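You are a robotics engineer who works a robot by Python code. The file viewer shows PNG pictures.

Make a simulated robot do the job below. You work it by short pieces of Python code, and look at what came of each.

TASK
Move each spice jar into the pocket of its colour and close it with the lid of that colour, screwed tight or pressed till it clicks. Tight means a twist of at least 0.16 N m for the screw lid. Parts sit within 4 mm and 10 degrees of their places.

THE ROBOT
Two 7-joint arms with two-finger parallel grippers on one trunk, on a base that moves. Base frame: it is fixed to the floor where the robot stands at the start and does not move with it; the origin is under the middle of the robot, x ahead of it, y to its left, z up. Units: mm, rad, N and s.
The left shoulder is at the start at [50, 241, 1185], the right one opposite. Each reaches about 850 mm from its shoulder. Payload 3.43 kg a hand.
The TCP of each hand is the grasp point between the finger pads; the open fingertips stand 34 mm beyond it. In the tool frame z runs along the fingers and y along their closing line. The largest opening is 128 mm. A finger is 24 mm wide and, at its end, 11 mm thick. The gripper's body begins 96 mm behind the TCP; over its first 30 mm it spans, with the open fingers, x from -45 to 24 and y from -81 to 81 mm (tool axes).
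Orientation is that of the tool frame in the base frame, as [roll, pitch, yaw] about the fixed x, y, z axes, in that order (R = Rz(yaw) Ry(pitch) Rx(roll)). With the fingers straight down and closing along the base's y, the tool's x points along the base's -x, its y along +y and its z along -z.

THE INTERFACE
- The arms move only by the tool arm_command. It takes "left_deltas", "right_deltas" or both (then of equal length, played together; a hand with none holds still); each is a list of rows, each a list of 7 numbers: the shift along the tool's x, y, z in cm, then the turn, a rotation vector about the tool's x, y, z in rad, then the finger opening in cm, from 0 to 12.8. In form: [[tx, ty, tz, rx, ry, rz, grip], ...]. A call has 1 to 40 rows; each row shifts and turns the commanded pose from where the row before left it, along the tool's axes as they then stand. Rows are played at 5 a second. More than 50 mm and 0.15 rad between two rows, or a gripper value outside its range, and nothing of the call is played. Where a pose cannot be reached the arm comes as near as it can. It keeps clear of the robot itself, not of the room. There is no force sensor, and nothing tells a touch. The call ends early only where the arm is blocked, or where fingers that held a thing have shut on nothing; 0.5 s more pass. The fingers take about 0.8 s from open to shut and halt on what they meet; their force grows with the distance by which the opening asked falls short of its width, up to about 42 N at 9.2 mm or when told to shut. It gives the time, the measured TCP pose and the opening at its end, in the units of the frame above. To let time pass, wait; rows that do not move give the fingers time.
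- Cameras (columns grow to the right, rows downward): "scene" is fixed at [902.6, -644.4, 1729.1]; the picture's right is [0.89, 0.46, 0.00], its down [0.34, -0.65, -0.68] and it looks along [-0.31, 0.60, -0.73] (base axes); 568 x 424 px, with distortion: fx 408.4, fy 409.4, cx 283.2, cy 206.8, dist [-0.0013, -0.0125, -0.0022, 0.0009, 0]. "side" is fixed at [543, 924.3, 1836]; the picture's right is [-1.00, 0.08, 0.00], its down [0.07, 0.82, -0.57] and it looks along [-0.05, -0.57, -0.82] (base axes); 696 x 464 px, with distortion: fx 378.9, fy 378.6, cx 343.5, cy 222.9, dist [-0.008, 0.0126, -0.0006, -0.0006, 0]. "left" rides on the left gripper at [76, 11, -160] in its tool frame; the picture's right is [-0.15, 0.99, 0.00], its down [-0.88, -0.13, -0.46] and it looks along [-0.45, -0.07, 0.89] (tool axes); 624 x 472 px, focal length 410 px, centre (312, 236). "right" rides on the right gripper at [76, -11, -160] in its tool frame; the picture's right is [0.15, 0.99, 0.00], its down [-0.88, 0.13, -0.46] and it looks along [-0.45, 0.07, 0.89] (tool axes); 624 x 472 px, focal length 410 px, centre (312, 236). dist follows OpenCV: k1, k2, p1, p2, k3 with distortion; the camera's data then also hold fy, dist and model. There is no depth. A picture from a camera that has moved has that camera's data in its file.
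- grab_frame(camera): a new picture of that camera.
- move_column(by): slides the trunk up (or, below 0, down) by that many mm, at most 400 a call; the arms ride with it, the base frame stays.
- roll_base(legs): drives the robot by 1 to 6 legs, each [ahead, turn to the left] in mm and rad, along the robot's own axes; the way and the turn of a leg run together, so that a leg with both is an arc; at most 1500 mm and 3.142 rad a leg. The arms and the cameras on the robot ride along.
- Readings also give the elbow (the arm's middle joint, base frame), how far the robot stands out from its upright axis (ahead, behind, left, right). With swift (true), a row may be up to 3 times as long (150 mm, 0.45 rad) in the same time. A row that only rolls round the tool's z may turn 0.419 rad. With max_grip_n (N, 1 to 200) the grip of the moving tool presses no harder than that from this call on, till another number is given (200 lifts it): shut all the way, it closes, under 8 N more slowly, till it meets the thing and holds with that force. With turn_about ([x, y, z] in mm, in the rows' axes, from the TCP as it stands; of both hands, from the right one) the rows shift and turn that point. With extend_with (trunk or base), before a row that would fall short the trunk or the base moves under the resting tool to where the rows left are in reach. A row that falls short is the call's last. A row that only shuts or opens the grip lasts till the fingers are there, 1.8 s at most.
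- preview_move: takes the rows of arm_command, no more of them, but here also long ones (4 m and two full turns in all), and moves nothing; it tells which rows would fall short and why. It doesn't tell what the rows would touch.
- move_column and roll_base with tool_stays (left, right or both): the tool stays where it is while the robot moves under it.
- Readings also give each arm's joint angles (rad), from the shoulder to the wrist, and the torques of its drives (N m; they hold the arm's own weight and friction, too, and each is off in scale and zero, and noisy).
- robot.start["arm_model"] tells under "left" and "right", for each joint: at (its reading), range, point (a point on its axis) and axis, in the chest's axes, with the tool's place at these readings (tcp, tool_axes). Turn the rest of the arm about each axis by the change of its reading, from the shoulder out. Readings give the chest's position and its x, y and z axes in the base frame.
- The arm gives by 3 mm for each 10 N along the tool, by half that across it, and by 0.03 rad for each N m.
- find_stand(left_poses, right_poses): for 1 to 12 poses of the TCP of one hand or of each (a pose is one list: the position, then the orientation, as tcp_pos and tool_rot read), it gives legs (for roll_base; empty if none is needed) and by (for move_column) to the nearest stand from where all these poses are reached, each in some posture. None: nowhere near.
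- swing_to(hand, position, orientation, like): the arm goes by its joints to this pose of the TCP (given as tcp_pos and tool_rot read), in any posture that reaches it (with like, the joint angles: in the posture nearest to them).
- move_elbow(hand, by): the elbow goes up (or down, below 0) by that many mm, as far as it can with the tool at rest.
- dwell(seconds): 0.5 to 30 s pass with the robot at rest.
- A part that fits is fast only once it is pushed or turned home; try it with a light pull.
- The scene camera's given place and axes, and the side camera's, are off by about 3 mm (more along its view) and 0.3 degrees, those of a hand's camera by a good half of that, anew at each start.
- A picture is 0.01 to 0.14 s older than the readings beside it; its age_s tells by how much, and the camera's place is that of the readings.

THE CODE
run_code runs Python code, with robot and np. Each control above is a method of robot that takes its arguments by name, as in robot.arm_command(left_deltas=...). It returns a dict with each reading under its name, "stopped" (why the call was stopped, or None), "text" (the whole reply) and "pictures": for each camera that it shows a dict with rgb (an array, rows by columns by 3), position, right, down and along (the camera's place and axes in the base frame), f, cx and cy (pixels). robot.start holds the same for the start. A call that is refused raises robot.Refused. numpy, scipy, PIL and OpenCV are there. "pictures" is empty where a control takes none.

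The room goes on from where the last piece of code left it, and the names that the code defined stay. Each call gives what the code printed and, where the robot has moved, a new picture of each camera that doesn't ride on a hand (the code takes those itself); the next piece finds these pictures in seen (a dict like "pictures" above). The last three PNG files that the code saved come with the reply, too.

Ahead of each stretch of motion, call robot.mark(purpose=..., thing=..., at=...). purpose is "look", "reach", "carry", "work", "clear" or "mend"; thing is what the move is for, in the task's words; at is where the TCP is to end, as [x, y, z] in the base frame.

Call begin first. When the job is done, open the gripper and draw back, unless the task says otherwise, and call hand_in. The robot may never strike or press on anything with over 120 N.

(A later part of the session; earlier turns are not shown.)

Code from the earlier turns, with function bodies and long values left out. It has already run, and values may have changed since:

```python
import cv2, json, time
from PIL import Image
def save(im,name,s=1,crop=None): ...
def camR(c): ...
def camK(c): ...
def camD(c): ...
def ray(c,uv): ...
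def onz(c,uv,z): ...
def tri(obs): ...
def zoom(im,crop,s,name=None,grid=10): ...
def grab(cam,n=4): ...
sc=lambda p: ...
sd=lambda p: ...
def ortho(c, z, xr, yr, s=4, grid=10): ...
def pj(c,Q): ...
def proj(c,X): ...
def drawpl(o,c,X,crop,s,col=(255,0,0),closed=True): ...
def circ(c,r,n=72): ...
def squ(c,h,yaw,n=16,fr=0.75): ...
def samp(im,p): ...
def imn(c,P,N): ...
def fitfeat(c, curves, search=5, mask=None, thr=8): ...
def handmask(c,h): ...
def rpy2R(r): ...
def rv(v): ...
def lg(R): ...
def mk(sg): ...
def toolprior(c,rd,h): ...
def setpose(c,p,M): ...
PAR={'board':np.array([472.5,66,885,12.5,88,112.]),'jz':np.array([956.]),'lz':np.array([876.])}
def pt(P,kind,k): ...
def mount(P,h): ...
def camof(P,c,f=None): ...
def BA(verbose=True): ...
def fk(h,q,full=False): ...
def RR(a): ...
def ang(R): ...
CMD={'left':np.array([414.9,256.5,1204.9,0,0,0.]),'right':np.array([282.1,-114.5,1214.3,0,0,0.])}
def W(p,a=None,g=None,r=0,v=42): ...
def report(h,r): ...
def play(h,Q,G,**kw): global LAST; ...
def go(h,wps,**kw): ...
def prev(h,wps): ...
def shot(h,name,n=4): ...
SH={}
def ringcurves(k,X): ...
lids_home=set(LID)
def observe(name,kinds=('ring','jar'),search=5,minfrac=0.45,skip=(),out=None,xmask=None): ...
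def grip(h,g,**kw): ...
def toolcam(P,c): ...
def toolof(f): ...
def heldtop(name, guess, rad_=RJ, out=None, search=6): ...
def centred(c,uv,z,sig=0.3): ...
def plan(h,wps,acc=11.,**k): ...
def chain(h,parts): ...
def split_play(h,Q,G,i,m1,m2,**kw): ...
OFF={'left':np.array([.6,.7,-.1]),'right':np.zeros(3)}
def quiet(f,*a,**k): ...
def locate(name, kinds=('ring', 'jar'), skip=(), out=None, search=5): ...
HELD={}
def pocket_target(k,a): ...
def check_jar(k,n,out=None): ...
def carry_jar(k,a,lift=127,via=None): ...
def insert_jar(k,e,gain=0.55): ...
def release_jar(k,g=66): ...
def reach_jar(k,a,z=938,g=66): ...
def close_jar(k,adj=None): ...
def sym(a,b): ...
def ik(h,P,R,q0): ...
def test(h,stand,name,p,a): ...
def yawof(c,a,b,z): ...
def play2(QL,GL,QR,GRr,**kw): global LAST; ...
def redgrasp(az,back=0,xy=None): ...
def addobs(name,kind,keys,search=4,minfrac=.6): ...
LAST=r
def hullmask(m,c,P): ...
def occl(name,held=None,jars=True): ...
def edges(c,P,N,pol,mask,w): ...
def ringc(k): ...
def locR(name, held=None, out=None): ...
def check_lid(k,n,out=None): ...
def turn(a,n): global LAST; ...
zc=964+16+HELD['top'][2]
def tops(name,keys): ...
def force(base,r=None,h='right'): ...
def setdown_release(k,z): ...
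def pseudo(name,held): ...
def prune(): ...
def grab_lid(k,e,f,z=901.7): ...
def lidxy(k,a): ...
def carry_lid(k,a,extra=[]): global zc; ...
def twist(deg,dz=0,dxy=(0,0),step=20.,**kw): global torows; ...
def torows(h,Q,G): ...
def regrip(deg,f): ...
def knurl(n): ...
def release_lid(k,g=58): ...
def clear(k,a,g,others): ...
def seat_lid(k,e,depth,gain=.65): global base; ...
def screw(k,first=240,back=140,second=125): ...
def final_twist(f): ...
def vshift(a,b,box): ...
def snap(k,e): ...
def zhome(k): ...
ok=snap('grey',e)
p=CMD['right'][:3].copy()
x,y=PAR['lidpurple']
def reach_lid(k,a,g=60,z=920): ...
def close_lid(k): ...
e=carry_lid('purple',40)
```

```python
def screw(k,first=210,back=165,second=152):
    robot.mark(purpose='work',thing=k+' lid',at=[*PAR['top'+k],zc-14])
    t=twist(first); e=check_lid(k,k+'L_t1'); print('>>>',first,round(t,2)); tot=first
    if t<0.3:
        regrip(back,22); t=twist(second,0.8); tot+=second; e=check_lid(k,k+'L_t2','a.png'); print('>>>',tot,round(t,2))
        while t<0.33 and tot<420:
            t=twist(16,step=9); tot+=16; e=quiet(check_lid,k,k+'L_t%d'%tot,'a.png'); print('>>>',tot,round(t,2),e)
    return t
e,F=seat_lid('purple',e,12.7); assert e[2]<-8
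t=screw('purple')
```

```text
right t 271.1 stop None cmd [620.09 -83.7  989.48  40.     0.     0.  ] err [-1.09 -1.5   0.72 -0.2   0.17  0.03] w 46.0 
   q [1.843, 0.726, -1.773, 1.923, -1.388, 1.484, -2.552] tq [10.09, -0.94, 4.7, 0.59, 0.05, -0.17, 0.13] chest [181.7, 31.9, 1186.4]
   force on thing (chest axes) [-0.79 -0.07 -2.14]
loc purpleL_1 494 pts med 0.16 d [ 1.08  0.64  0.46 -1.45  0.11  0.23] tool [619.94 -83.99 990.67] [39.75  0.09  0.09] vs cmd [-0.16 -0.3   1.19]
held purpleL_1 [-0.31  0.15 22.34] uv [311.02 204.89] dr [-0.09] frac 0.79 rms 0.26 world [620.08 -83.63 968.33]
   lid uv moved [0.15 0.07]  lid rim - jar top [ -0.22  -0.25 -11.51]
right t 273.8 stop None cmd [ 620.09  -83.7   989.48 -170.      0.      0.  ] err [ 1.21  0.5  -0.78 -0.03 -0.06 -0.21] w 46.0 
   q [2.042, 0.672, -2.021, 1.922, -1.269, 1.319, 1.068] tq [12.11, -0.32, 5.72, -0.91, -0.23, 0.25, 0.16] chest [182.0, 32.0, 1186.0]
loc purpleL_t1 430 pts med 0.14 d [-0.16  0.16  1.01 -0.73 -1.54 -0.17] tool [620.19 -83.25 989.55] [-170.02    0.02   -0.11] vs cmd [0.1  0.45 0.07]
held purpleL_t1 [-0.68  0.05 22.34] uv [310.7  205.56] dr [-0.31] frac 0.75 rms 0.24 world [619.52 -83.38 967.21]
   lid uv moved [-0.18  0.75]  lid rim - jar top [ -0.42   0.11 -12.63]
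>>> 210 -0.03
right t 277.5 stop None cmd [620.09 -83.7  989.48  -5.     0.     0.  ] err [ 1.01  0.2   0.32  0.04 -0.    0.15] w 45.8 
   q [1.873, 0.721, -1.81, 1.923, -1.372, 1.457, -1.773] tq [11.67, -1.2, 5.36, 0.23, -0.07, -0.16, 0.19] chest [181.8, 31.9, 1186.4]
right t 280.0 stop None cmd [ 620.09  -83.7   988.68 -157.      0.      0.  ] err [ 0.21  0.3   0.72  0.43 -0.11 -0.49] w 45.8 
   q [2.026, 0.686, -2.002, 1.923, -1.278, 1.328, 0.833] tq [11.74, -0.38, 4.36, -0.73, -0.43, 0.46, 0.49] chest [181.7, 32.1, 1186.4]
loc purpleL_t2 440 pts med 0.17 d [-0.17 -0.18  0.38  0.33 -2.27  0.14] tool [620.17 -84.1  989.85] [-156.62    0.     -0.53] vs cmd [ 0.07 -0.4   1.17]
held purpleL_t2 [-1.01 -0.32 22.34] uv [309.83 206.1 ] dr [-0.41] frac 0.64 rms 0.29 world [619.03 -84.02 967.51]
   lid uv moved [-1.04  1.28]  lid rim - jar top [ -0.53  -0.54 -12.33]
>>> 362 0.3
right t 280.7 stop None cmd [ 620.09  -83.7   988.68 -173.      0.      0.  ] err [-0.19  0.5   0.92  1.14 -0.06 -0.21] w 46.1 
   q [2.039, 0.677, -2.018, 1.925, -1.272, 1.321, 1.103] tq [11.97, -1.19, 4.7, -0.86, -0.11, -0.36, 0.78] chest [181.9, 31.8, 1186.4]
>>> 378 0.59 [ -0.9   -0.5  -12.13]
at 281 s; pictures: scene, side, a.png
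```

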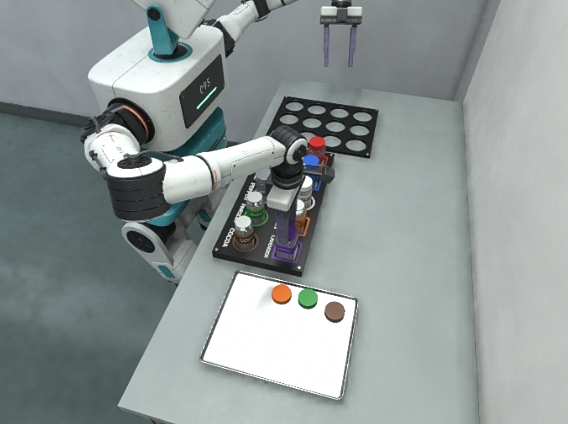

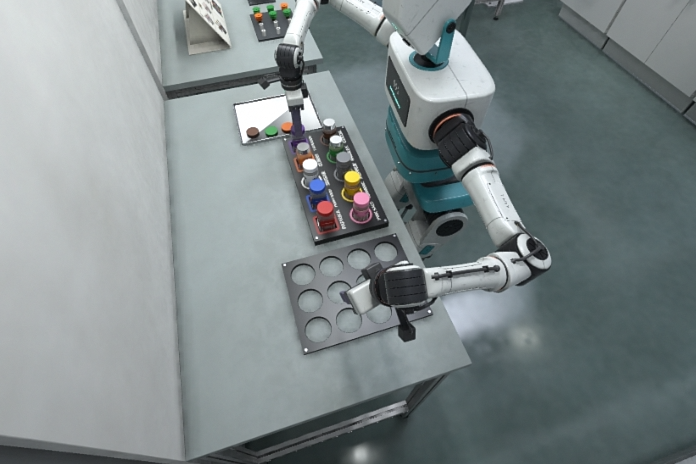

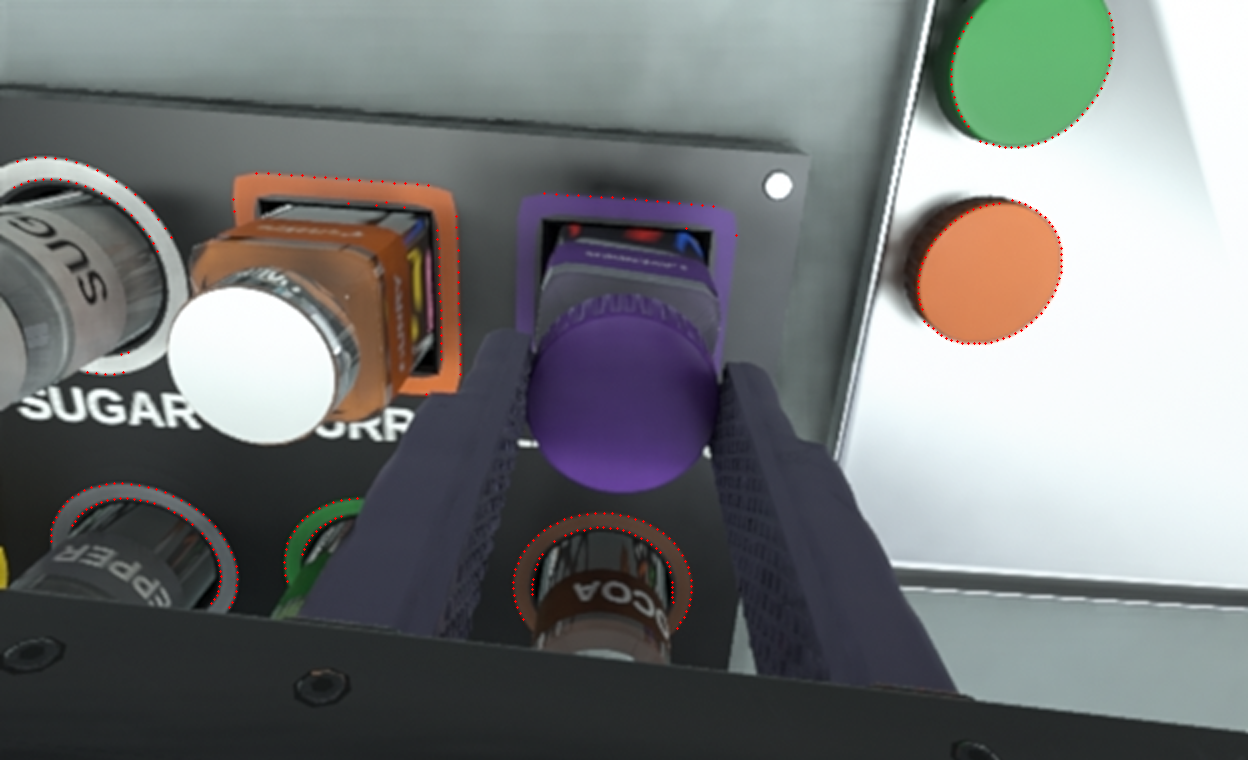

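```python
release_lid('purple',58); shot('right','purpleL_r'); locR('purpleL_r',HELD['top'])
OFF['right']=np.array([.5,0,0])
e=reach_lid('orange',-39,g=55,z=920)
x,y=PAR['lidorange']; ims=[]
for n in('orangeL_a','tray0','purpleL_h'):
    o=ortho(camof(PAR,SH[n],n),870,(x-50,x+50),(y-50,y+50),6)
    for s in(1,-1):
        yv=RR([-39,0,0])[:2,1];xv=RR([-39,0,0])[:2,0]
        P=np.array([np.array([x,y])+s*r*yv+w*xv for r,w in[(27.3,-12),(27.3,12),(38.3,12),(38.3,-12)]])
        cv2.polylines(o,[np.c_[(y+50-P[:,1])*6,(x+50-P[:,0])*6].astype(np.int32)],True,(255,0,0))
    ims.append(o)
Image.fromarray(np.hstack(ims)).save('b.png')
```

```text
right t 281.5 stop None cmd [ 620.09  -83.7   988.68 -173.      0.      0.  ] err [-0.09  0.6   0.92  0.1  -0.06 -0.15] w 58.1 
   q [2.04, 0.677, -2.019, 1.925, -1.272, 1.319, 1.119] tq [12.02, -1.21, 5.04, -0.06, -0.1, -0.31, 0.23] chest [181.8, 31.9, 1186.4]
loc purpleL_r 400 pts med 0.14 d [-0.49 -0.2   0.64 -0.04 -1.52 -1.34] tool [619.88 -83.74 990.1 ] [-172.87   -0.03   -0.15] vs cmd [-0.22 -0.04  1.42]
26 rows: every row is in reach
right t 287.2 stop None cmd [ 663.49 -196.04  920.    -39.      0.      0.  ] err [ 0.51  0.04  1.6   0.12 -0.17  0.15] w 55.4 
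   q [1.784, 0.958, -1.943, 1.813, -1.494, 1.351, -1.522] tq [11.11, -0.94, 5.63, 1.25, -0.14, -0.31, 0.21] chest [181.8, 31.9, 1186.8]
loc orangeL_a 120 pts med 0.21 d [ 0.23 -0.51  0.31 -0.08 -0.04  0.29] tool [ 664.74 -196.25  921.44] [-38.92  -0.2    0.11] vs cmd [ 1.25 -0.21  1.44]
held orangeL_a [ 0.54 -0.4  41.72] uv [310.32 188.88] dr [-0.02] frac 0.93 rms 0.19 world [ 664.01 -196.07  879.72]
   tcp - lid [ 0.73 -0.18 41.72]
at 287 s; pictures: scene, side, a.png, b.png
```

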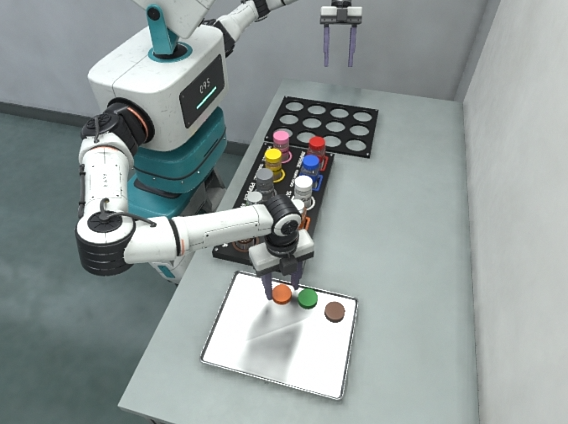

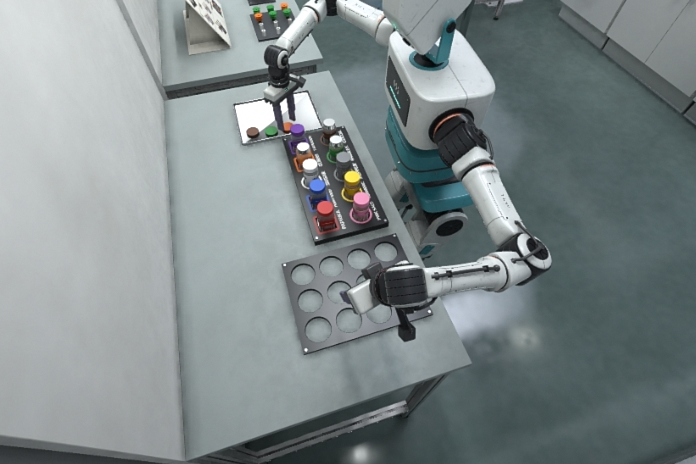

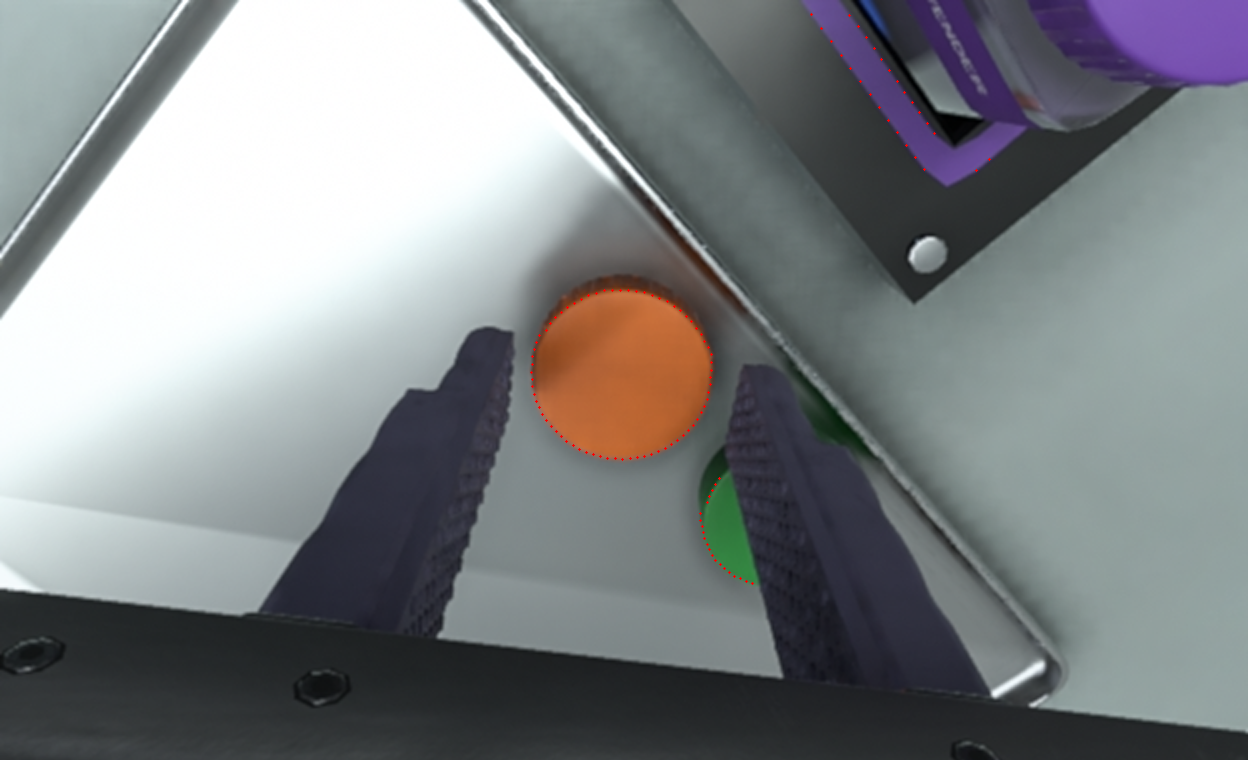

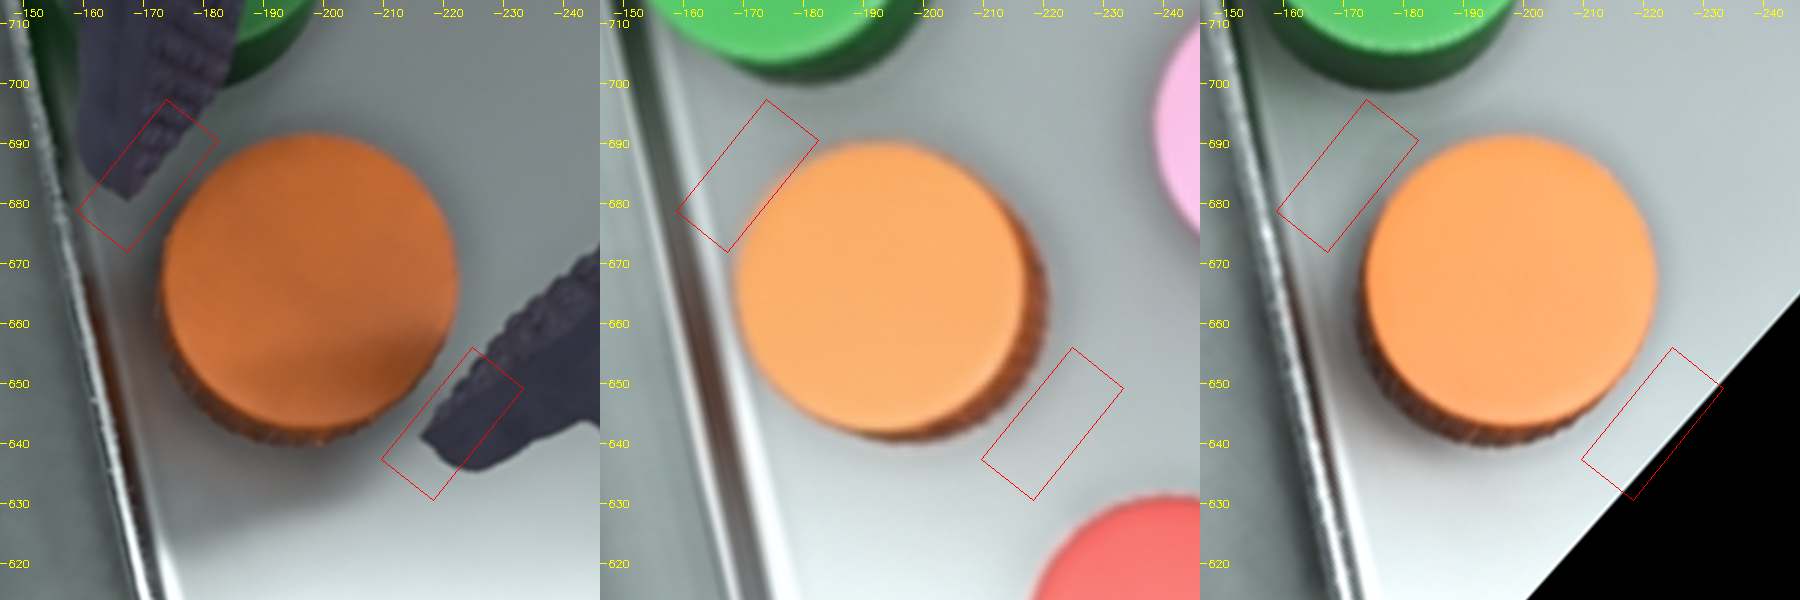

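```python
grab_lid('orange',e+[.6,.8,0],17,z=903.8)
e=carry_lid('orange',45)
print(robot.preview_move(right_deltas=[[0,0,2,0,0,0,0]]+[[0,0,0.0,0,0,0.4,0]]*12)['text'])
e,F=seat_lid('orange',e,12.7); assert e[2]<-8
t=screw('orange',second=156)
```

```text
right t 289.0 stop None cmd [ 662.42 -196.53  902.79  -39.      0.      0.  ] err [ 0.28 -1.17  0.51  0.   -0.17 -0.03] w 46.3 
   q [1.747, 0.96, -1.953, 1.815, -1.525, 1.314, -1.517] tq [11.18, -1.22, 5.56, 1.15, -0.05, -0.22, 0.18] chest [181.8, 31.9, 1186.8]
loc orangeL_g 49 pts med 0.47 d [ 0.26 -0.08  0.39 -0.01  0.04  0.02] tool [ 662.91 -197.49  903.07] [-39.02  -0.27   0.06] vs cmd [ 0.48 -0.95  0.28]
held orangeL_g [-0.3   0.03 23.37] uv [310.78 204.02] dr [-0.05] frac 0.94 rms 0.23 world [ 663.09 -197.57  879.69]
22 rows: every row is in reach
right t 293.1 stop None cmd [ 601.47    3.66 1011.21   45.      0.      0.  ] err [-0.67 -1.86 -0.21  0.24  0.11  0.32] w 46.1 
   q [1.841, 0.475, -1.691, 1.833, -1.335, 1.51, -2.48] tq [12.07, 0.49, 5.37, 0.24, -0.15, -0.29, 0.14] chest [181.8, 31.8, 1186.2]
loc orangeL_h 397 pts med 0.16 d [ 0.14 -0.43  1.17 -1.36  0.05 -0.28] tool [ 600.76    2.18 1012.33] [45.23  0.12  0.35] vs cmd [-0.72 -1.48  1.11]
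held orangeL_h [-0.28  0.14 23.37] uv [311.01 204.  ] dr [-0.06] frac 0.9 rms 0.32 world [600.79   2.61 988.95]
   lid uv moved [ 0.23 -0.02]  lid rim - jar top [-1.33 -1.25  9.11]
every row is in reach
right t 294.4 stop None cmd [602.34   4.48 990.51  45.     0.     0.  ] err [0.16 0.12 1.59 0.3  0.11 0.03] w 46.1 
   q [1.805, 0.466, -1.714, 1.834, -1.377, 1.48, -2.471] tq [10.55, -1.02, 4.76, 0.46, -0.01, -0.66, 0.15] chest [181.6, 31.7, 1186.3]
   force on thing (chest axes) [-0.22  1.65 -3.61]
loc orangeL_1 352 pts med 0.18 d [ 0.32 -0.4   1.2  -0.38 -0.04  1.15] tool [602.08   4.19 992.59] [45.21  0.06  0.06] vs cmd [-0.26 -0.29  2.07]
held orangeL_1 [-0.25  0.1  23.37] uv [310.94 203.95] dr [-0.07] frac 0.96 rms 0.32 world [602.19   4.47 969.21]
   lid uv moved [ 0.16 -0.07]  lid rim - jar top [  0.11   0.58 -10.63]
right t 297.1 stop None cmd [ 602.34    4.48  990.51 -165.      0.      0.  ] err [ 0.66  0.32  0.59  0.13 -0.    0.44] w 46.1 
   q [2.058, 0.389, -2.012, 1.831, -1.18, 1.25, 1.127] tq [13.19, -0.25, 6.09, -1.08, 0.3, -0.62, 0.24] chest [181.6, 30.2, 1184.9]
loc orangeL_t1 432 pts med 0.16 d [ 0.27 -0.79  0.07  0.32 -4.19 -1.81] tool [602.55   4.28 990.73] [-164.83    0.2     0.4 ] vs cmd [ 0.21 -0.19  0.22]
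held orangeL_t1 [-0.83  0.13 23.38] uv [310.83 205.05] dr [-0.22] frac 0.81 rms 0.24 world [601.75   3.75 967.36]
   lid uv moved [0.05 1.03]  lid rim - jar top [  0.04  -0.03 -12.48]
>>> 210 0.05
right t 300.4 stop None cmd [602.34   4.48 990.51   0.     0.     0.  ] err [ 0.26 -1.38 -1.21  0.15  0.17  0.02] w 46.3 
   q [1.857, 0.457, -1.777, 1.84, -1.346, 1.433, -1.691] tq [12.62, 0.18, 5.19, -0.17, -0.12, -0.05, 0.19] chest [181.8, 30.6, 1186.0]
right t 302.6 stop None cmd [ 602.34    4.48  989.71 -156.      0.      0.  ] err [ 0.36  0.12 -0.41  1.1   0.11  0.26] w 45.8 
   q [2.04, 0.396, -1.998, 1.833, -1.196, 1.26, 0.962] tq [12.66, 0.02, 6.47, -1.17, 0.38, -0.6, 0.63] chest [182.2, 30.3, 1186.4]
loc orangeL_t2 415 pts med 0.15 d [-0.   -0.84  0.9   1.03 -1.81  0.15] tool [602.09   3.85 989.77] [-154.99    0.25    0.22] vs cmd [-0.25 -0.63  0.06]
held orangeL_t2 [-0.45  0.04 23.37] uv [310.76 204.29] dr [-0.34] frac 0.76 rms 0.23 world [601.65   3.5  966.4 ]
   lid uv moved [-0.02  0.27]  lid rim - jar top [ -0.43  -0.42 -13.44]
>>> 366 0.44
at 303 s; pictures: scene, side, b.png, a.png
```

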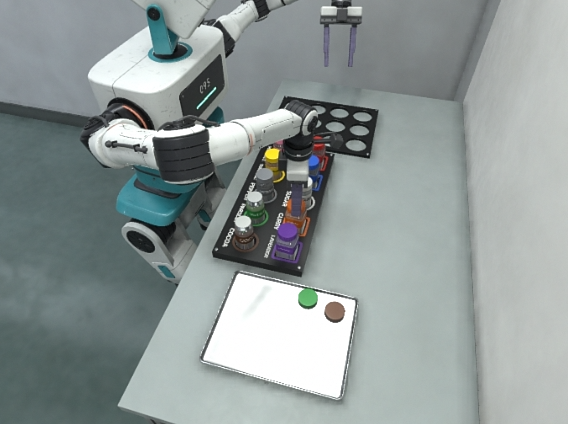

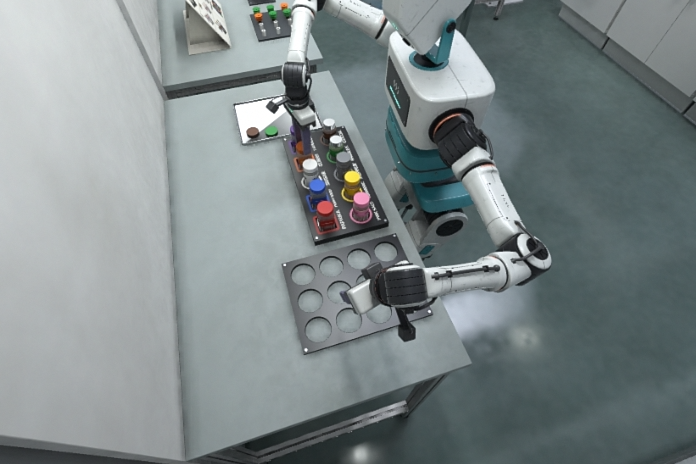

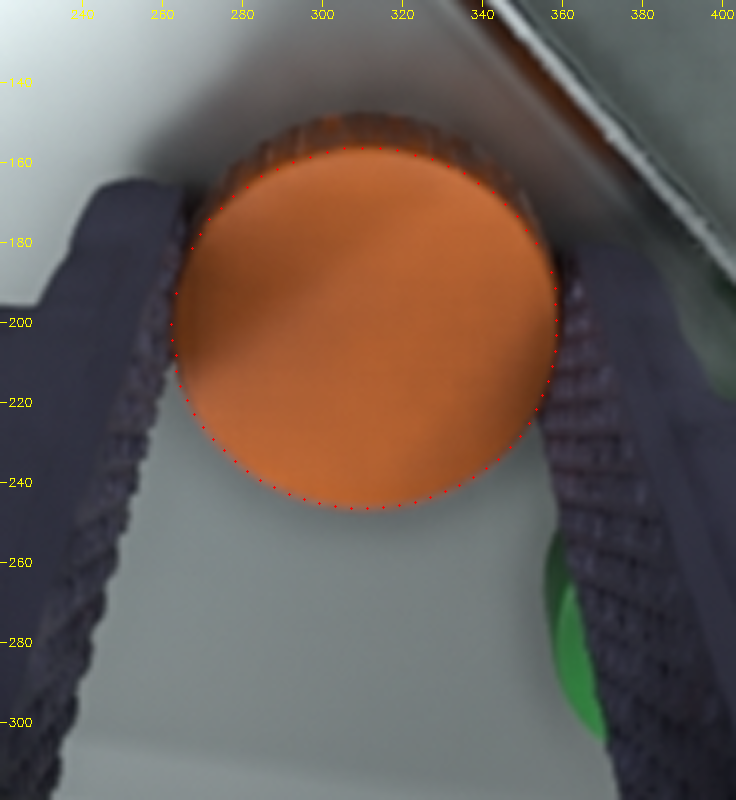

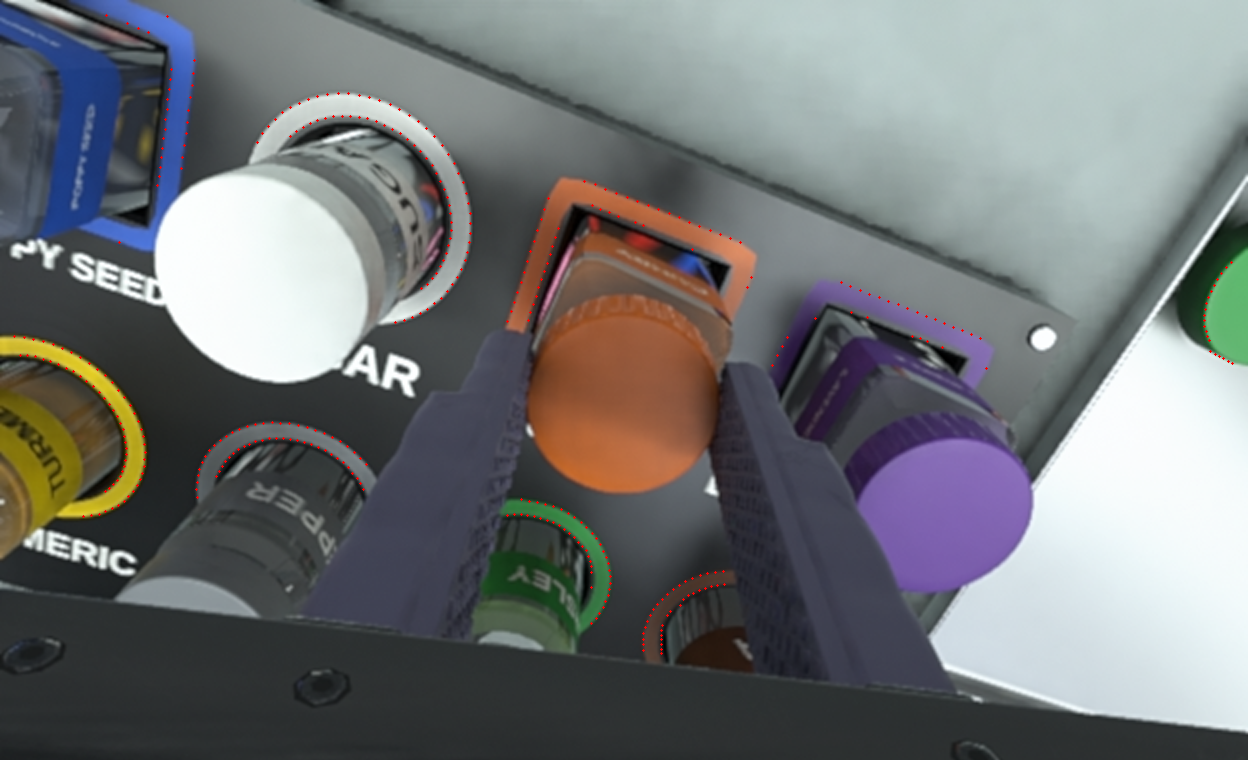

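```python
release_lid('orange',58); shot('right','orangeL_r'); locR('orangeL_r',HELD['top'])
print([(a,clear('brown',a,57,lids_home)) for a in(-140,-130,-125,-120)])
e=reach_lid('brown',-127,g=58,z=920)
grab_lid('brown',e,200)
e=carry_lid('brown',-100)
ok=snap('brown',e); print(ok)
```

```text
right t 303.5 stop None cmd [ 602.34    4.48  989.71 -156.      0.      0.  ] err [-1.44  0.82  1.49  0.01  0.17 -0.15] w 57.9 
   q [2.039, 0.401, -1.995, 1.831, -1.192, 1.257, 0.972] tq [11.92, 0.65, 4.89, -0.83, -0.04, -0.28, 0.23] chest [181.9, 30.4, 1186.5]
loc orangeL_r 412 pts med 0.15 d [ 0.36 -0.73 -0.65  2.14 -0.39 -0.88] tool [601.74   4.75 991.14] [-155.95    0.18   -0.29] vs cmd [-0.6   0.27  1.42]
[(-140, (2.7, 16.2)), (-130, (4.6, 10.3)), (-125, (6.0, 7.9)), (-120, (6.4, 6.1))]
15 rows: every row is in reach
right t 306.9 stop None cmd [ 792.89 -180.56  920.   -127.      0.      0.  ] err [ 0.61  0.66 -0.5   0.06  0.17 -0.09] w 57.9 
   q [1.745, 0.588, -2.021, 1.138, -1.283, 1.321, -0.332] tq [15.46, -0.42, 4.61, 0.02, -0.14, -0.31, 0.23] chest [181.9, 30.5, 1186.5]
loc brownL_a 97 pts med 0.35 d [-0.89  0.23  2.07 -0.08 -0.1  -0.35] tool [ 792.02 -179.8   921.81] [-126.88    0.15   -0.08] vs cmd [-0.87  0.76  1.81]
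held brownL_a [ 0.37  1.69 42.09] uv [314.24 189.47] dr [-0.08] frac 0.75 rms 0.22 world [ 793.48 -180.58  879.72]
   tcp - lid [-1.46  0.77 42.09]
right t 309.1 stop None cmd [ 794.06 -181.18  900.43 -127.      0.      0.  ] err [ 1.74 -0.22 -0.33  0.06  0.17 -0.09] w 45.3 
   q [1.705, 0.576, -2.021, 1.108, -1.292, 1.292, -0.344] tq [15.38, -0.72, 4.61, -0.21, -0.06, -0.23, 0.19] chest [181.9, 30.5, 1186.5]
loc brownL_g 30 pts med 0.17 d [-0.03  0.3   1.16  0.05 -0.06  0.02] tool [ 795.56 -180.71  901.43] [-126.96    0.12   -0.05] vs cmd [1.5  0.47 1.  ]
held brownL_g [-0.57 -0.01 21.2 ] uv [310.59 206.27] dr [-0.42] frac 0.9 rms 0.24 world [ 795.17 -181.18  880.23]
18 rows: every row is in reach
right t 312.7 stop None cmd [ 510.95 -106.5  1009.04 -100.      0.      0.  ] err [-0.65  1.3   0.36  0.21 -0.    0.09] w 45.3 
   q [2.126, 0.85, -1.922, 2.335, -1.255, 1.386, 0.11] tq [8.49, -1.96, 4.1, -0.15, -0.16, -0.31, 0.23] chest [181.9, 30.5, 1185.5]
loc brownL_h 226 pts med 0.26 d [ 0.36 -0.77 -0.06 -4.23  0.01  0.15] tool [ 510.19 -105.4  1009.95] [-99.86   0.     0.32] vs cmd [-0.77  1.1   0.91]
held brownL_h [-0.63 -0.17 21.2 ] uv [310.24 206.33] dr [-0.33] frac 0.78 rms 0.25 world [ 510.03 -106.01  988.75]
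   lid uv moved [-0.35  0.06]  lid rim - jar top [-1.06  1.06  8.91]
right t 313.7 stop None cmd [ 511.64 -107.19  992.54 -100.      0.      0.  ] err [-0.84  0.39  2.16  0.21 -0.    0.09] w 45.3 
   q [2.087, 0.853, -1.948, 2.347, -1.314, 1.361, 0.119] tq [8.26, -1.61, 4.06, 0.18, -0.14, -0.33, 0.23] chest [181.9, 30.5, 1185.5]
   force on thing (chest axes) [-0.18  0.09 -0.49]
loc brownL_1 197 pts med 0.3 d [-0.16 -0.83 -0.25 -0.11 -0.09  1.15] tool [ 511.09 -107.69  993.85] [-99.88  -0.08   0.11] vs cmd [-0.55 -0.5   1.31]
held brownL_1 [-0.64 -0.18 21.2 ] uv [310.23 206.35] dr [-0.33] frac 0.78 rms 0.3 world [ 510.85 -108.26  972.65]
   lid uv moved [-0.36  0.08]  lid rim - jar top [-0.28 -1.15 -7.19]
right t 314.7 stop None cmd [ 511.64 -107.19  974.04 -100.      0.      0.  ] err [ 0.56 -0.91 12.76  0.21  0.11 -0.03] w 45.3 
   q [2.063, 0.848, -1.958, 2.342, -1.339, 1.349, 0.122] tq [1.52, -3.32, -1.38, 0.74, -1.1, -1.2, 0.16] chest [178.8, 31.2, 1187.2]
   force on thing (chest axes) [  3.88   2.77 -29.02]
loc brownL_p 187 pts med 0.3 d [-0.32  0.18  0.43 -0.06 -0.01  1.46] tool [ 510.88 -107.08  986.5 ] [-99.93   0.12  -0.07] vs cmd [-0.76  0.11 12.46]
held brownL_p [-0.69 -0.05 21.2 ] uv [310.47 206.5 ] dr [-0.25] frac 0.78 rms 0.31 world [ 510.68 -107.79  965.3 ]
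   lid uv moved [-0.12  0.23]  lid rim - jar top [ -0.63  -0.64 -14.54]
right t 315.7 stop None cmd [ 511.64 -107.19  993.54 -100.      0.      0.  ] err [ 1.56 -0.31 -0.64  0.21  0.06  0.03] w 45.3 
   q [2.077, 0.855, -1.939, 2.34, -1.316, 1.367, 0.115] tq [9.02, -1.65, 4.85, -0.67, -0.27, -0.21, 0.18] chest [181.4, 30.0, 1185.3]
   force on thing (chest axes) [ 0.42 -0.43  2.98]
loc brownL_pull 197 pts med 0.3 d [-0.23 -0.03  0.65 -0.17 -0.06  1.62] tool [ 512.45 -107.45  993.1 ] [-99.85  -0.06  -0.01] vs cmd [ 0.8  -0.25 -0.44]
held brownL_pull [-0.64 -0.17 21.2 ] uv [310.25 206.36] dr [-0.31] frac 0.72 rms 0.28 world [ 512.17 -108.02  971.9 ]
   lid uv moved [-0.35  0.09]  lid rim - jar top [ 0.99 -0.9  -7.94]
>>> pressed -14.53775700683741 pulled -7.937925355966513 label shift on pull [ 0.96  0.   -0.25] (before press: [ 0.92 -1.   -3.25] )
True
at 316 s; pictures: scene, side, b.png, a.png, c.png
```

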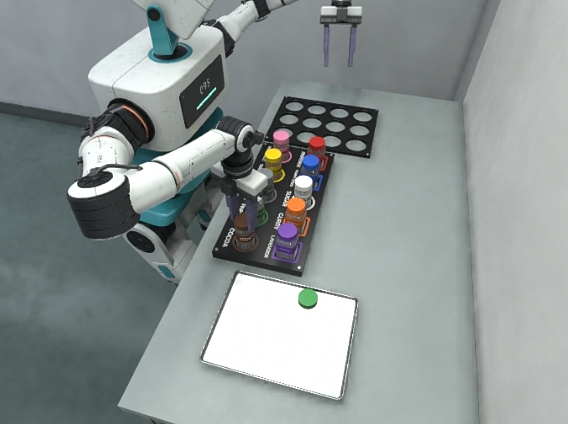

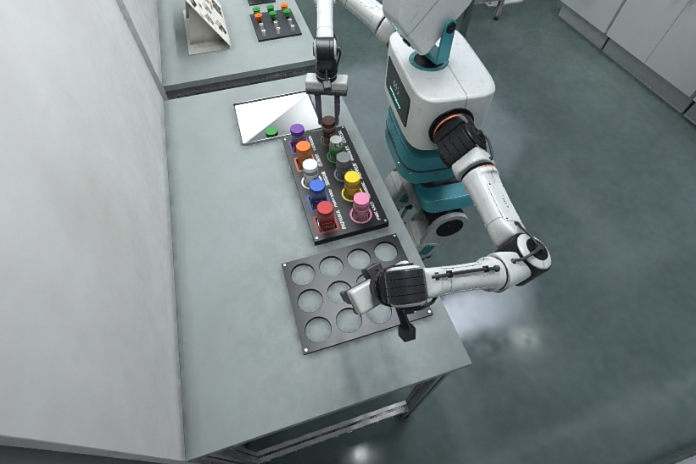

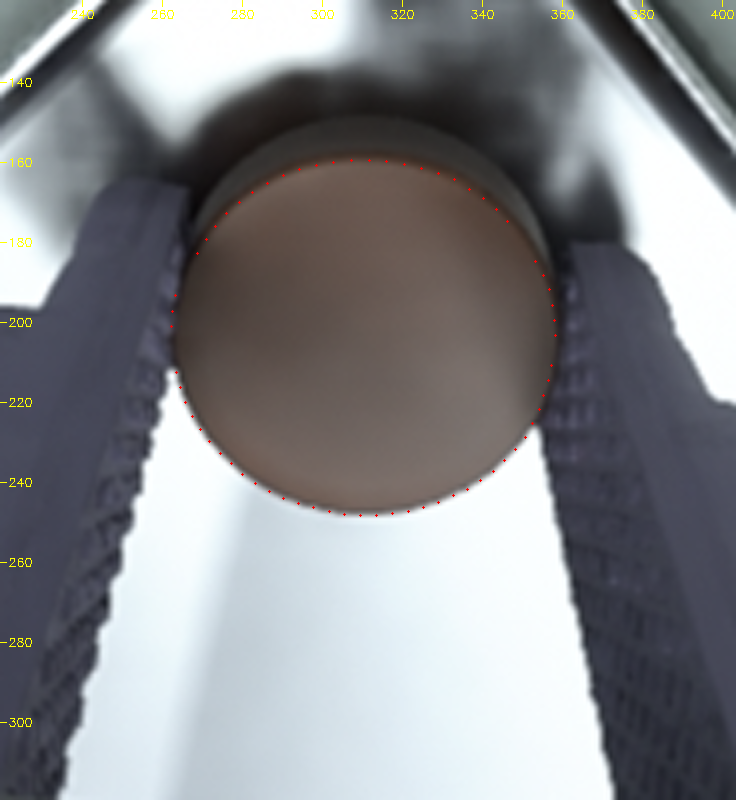

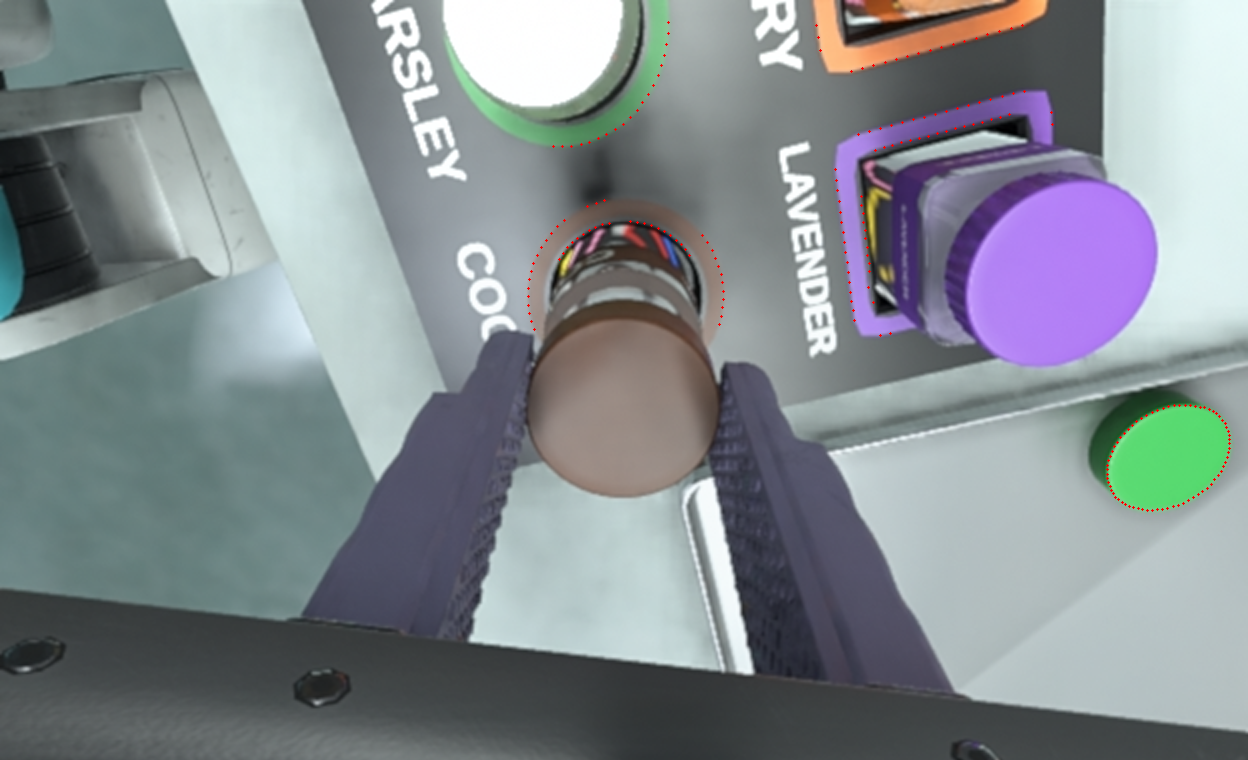

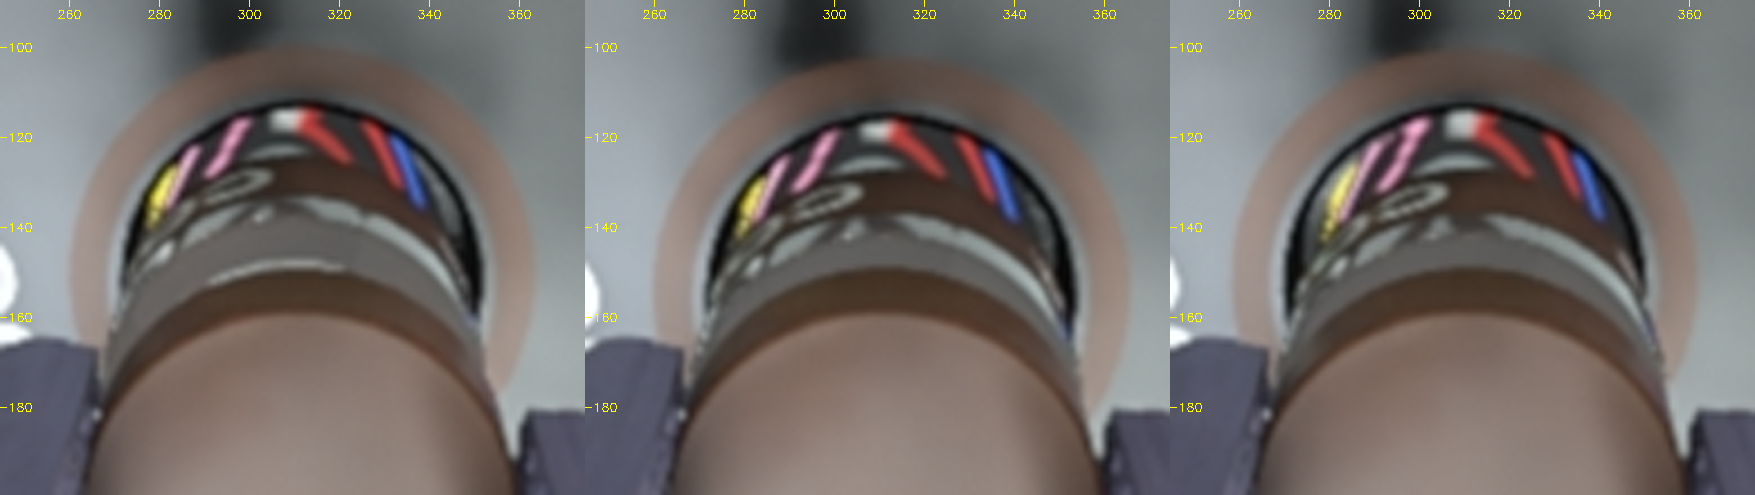

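```python
setdown_release('brown',zhome('brown'))
e=reach_lid('green',-78,g=60,z=920)
grab_lid('green',e,200)
e=carry_lid('green',-60)
ok=snap('green',e); print(ok)
```

```text
right t 316.3 stop None cmd [ 511.64 -107.19  985.6  -100.      0.      0.  ] err [-0.04 -0.81  0.9   0.1   0.06  0.09] w 45.3 
   q [2.061, 0.855, -1.95, 2.349, -1.34, 1.354, 0.126] tq [8.48, -2.21, 4.25, -0.06, 0.05, -0.15, 0.15] chest [181.5, 30.1, 1185.6]
right t 317.0 stop None cmd [ 511.64 -107.19  985.6  -100.      0.      0.  ] err [-0.14 -0.61  1.2   0.1   0.06  0.09] w 60.5 
   q [2.059, 0.853, -1.951, 2.351, -1.344, 1.353, 0.127] tq [8.72, -1.28, 4.29, 0.32, -0.1, -0.26, 0.2] chest [181.4, 30.1, 1185.5]
14 rows: every row is in reach
right t 320.2 stop None cmd [ 723.65 -177.79  920.    -78.      0.      0.  ] err [-0.75  0.79 -2.1   0.04 -0.23  0.21] w 60.5 
   q [1.778, 0.78, -1.981, 1.545, -1.41, 1.312, -0.951] tq [13.34, -1.12, 5.49, 0.62, -0.1, -0.29, 0.21] chest [182.3, 31.2, 1186.2]
loc greenL_a 69 pts med 0.14 d [-0.89 -0.42  2.06  0.01 -0.06  0.  ] tool [ 721.85 -177.1   920.1 ] [-78.01  -0.19   0.17] vs cmd [-1.8   0.69  0.1 ]
held greenL_a [-1.29  1.98 40.38] uv [314.33 193.68] dr [-0.02] frac 0.9 rms 0.25 world [ 724.14 -177.79  879.72]
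   tcp - lid [-2.29  0.69 40.38]
right t 322.2 stop None cmd [ 725.49 -178.35  901.63  -78.      0.      0.  ] err [-1.29 -1.35  1.07  0.04 -0.23  0.21] w 45.8 
   q [1.744, 0.773, -1.986, 1.527, -1.426, 1.283, -0.956] tq [13.21, -1.09, 5.49, 0.48, -0.04, -0.21, 0.18] chest [182.3, 31.2, 1186.2]
loc greenL_g 0 pts med - d [0. 0. 0. 0. 0. 0.] tool [ 724.34 -178.41  902.06] [-77.94  -0.24   0.15] vs cmd [-1.15 -0.07  0.43]
held greenL_g [ 0.32  0.17 22.64] uv [311.23 203.46] dr [-0.19] frac 0.82 rms 0.31 world [ 724.47 -177.96  879.42]
18 rows: every row is in reach
right t 325.8 stop None cmd [ 492.48  -20.52 1010.48  -60.      0.      0.  ] err [-0.88 -1.18  1.52  0.03 -0.11  0.03] w 45.8 
   q [2.053, 0.534, -1.805, 2.244, -1.229, 1.335, -0.36] tq [9.72, -0.33, 4.47, -0.27, -0.08, -0.28, 0.22] chest [182.3, 31.2, 1185.9]
loc greenL_h 273 pts med 0.16 d [-0.31  0.29  0.83 -0.09  0.26  0.24] tool [ 490.89  -20.87 1013.09] [-59.99  -0.23   0.01] vs cmd [-1.59 -0.35  2.61]
held greenL_h [ 0.22  0.04 22.64] uv [310.94 203.62] dr [-0.21] frac 0.81 rms 0.3 world [490.77 -20.58 990.45]
   lid uv moved [-0.29  0.15]  lid rim - jar top [-2.16 -0.21 10.61]
right t 327.0 stop None cmd [493.89 -20.39 993.98 -60.     0.     0.  ] err [ 0.11 -0.21  0.72  0.03 -0.34  0.15] w 45.8 
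   q [2.018, 0.529, -1.836, 2.25, -1.285, 1.309, -0.347] tq [9.83, -0.67, 4.68, -0.12, -0.04, -0.24, 0.21] chest [182.3, 31.2, 1185.9]
   force on thing (chest axes) [-0.25 -0.12  0.71]
loc greenL_1 277 pts med 0.16 d [-0.16 -0.63  0.71 -0.05 -0.01  0.4 ] tool [493.32 -21.52 995.  ] [-60.01  -0.34   0.12] vs cmd [-0.57 -1.13  1.02]
held greenL_1 [ 0.22  0.03 22.64] uv [310.93 203.61] dr [-0.21] frac 0.85 rms 0.32 world [493.21 -21.17 972.37]
   lid uv moved [-0.3   0.15]  lid rim - jar top [ 0.29 -0.76 -7.47]
right t 328.2 stop None cmd [493.89 -20.39 975.48 -60.     0.     0.  ] err [-0.59 -1.01 11.92  0.03 -0.34  0.15] w 45.8 
   q [1.997, 0.525, -1.848, 2.248, -1.311, 1.3, -0.342] tq [2.2, -2.47, -2.48, 1.35, -0.75, -0.89, 0.16] chest [179.6, 29.7, 1187.3]
   force on thing (chest axes) [  2.32   2.61 -31.56]
loc greenL_p 266 pts med 0.16 d [-0.16 -0.51  0.63 -0.05  0.04  0.64] tool [493.38 -21.09 988.08] [-60.    -0.32   0.11] vs cmd [-0.51 -0.7  12.6 ]
held greenL_p [ 0.24  0.03 22.64] uv [310.92 203.57] dr [-0.19] frac 0.89 rms 0.28 world [493.25 -20.74 965.45]
   lid uv moved [-0.31  0.11]  lid rim - jar top [  0.35  -0.35 -14.39]
right t 329.2 stop None cmd [493.89 -20.39 994.98 -60.     0.     0.  ] err [-1.49 -0.91  0.92  0.09 -0.17  0.09] w 45.8 
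   q [2.026, 0.527, -1.843, 2.25, -1.278, 1.304, -0.351] tq [10.44, 0.22, 5.06, -0.62, -0.01, -0.2, 0.16] chest [181.9, 31.3, 1187.7]
   force on thing (chest axes) [-0.13 -0.35  3.11]
loc greenL_pull 263 pts med 0.16 d [-0.6  -0.01  0.35 -0.02  0.15  0.94] tool [492.84 -21.31 996.41] [-59.99  -0.23   0.08] vs cmd [-1.04 -0.92  1.43]
held greenL_pull [ 0.23  0.03 22.64] uv [310.92 203.59] dr [-0.19] frac 0.85 rms 0.31 world [492.73 -21.   973.77]
   lid uv moved [-0.32  0.13]  lid rim - jar top [-0.17 -0.62 -6.07]
>>> pressed -14.393926523107098 pulled -6.067875195227543 label shift on pull [0.97 0.   0.  ] (before press: [ 0.92  1.   -2.75] )
True
at 329 s; pictures: scene, side, b.png, a.png, c.png
```

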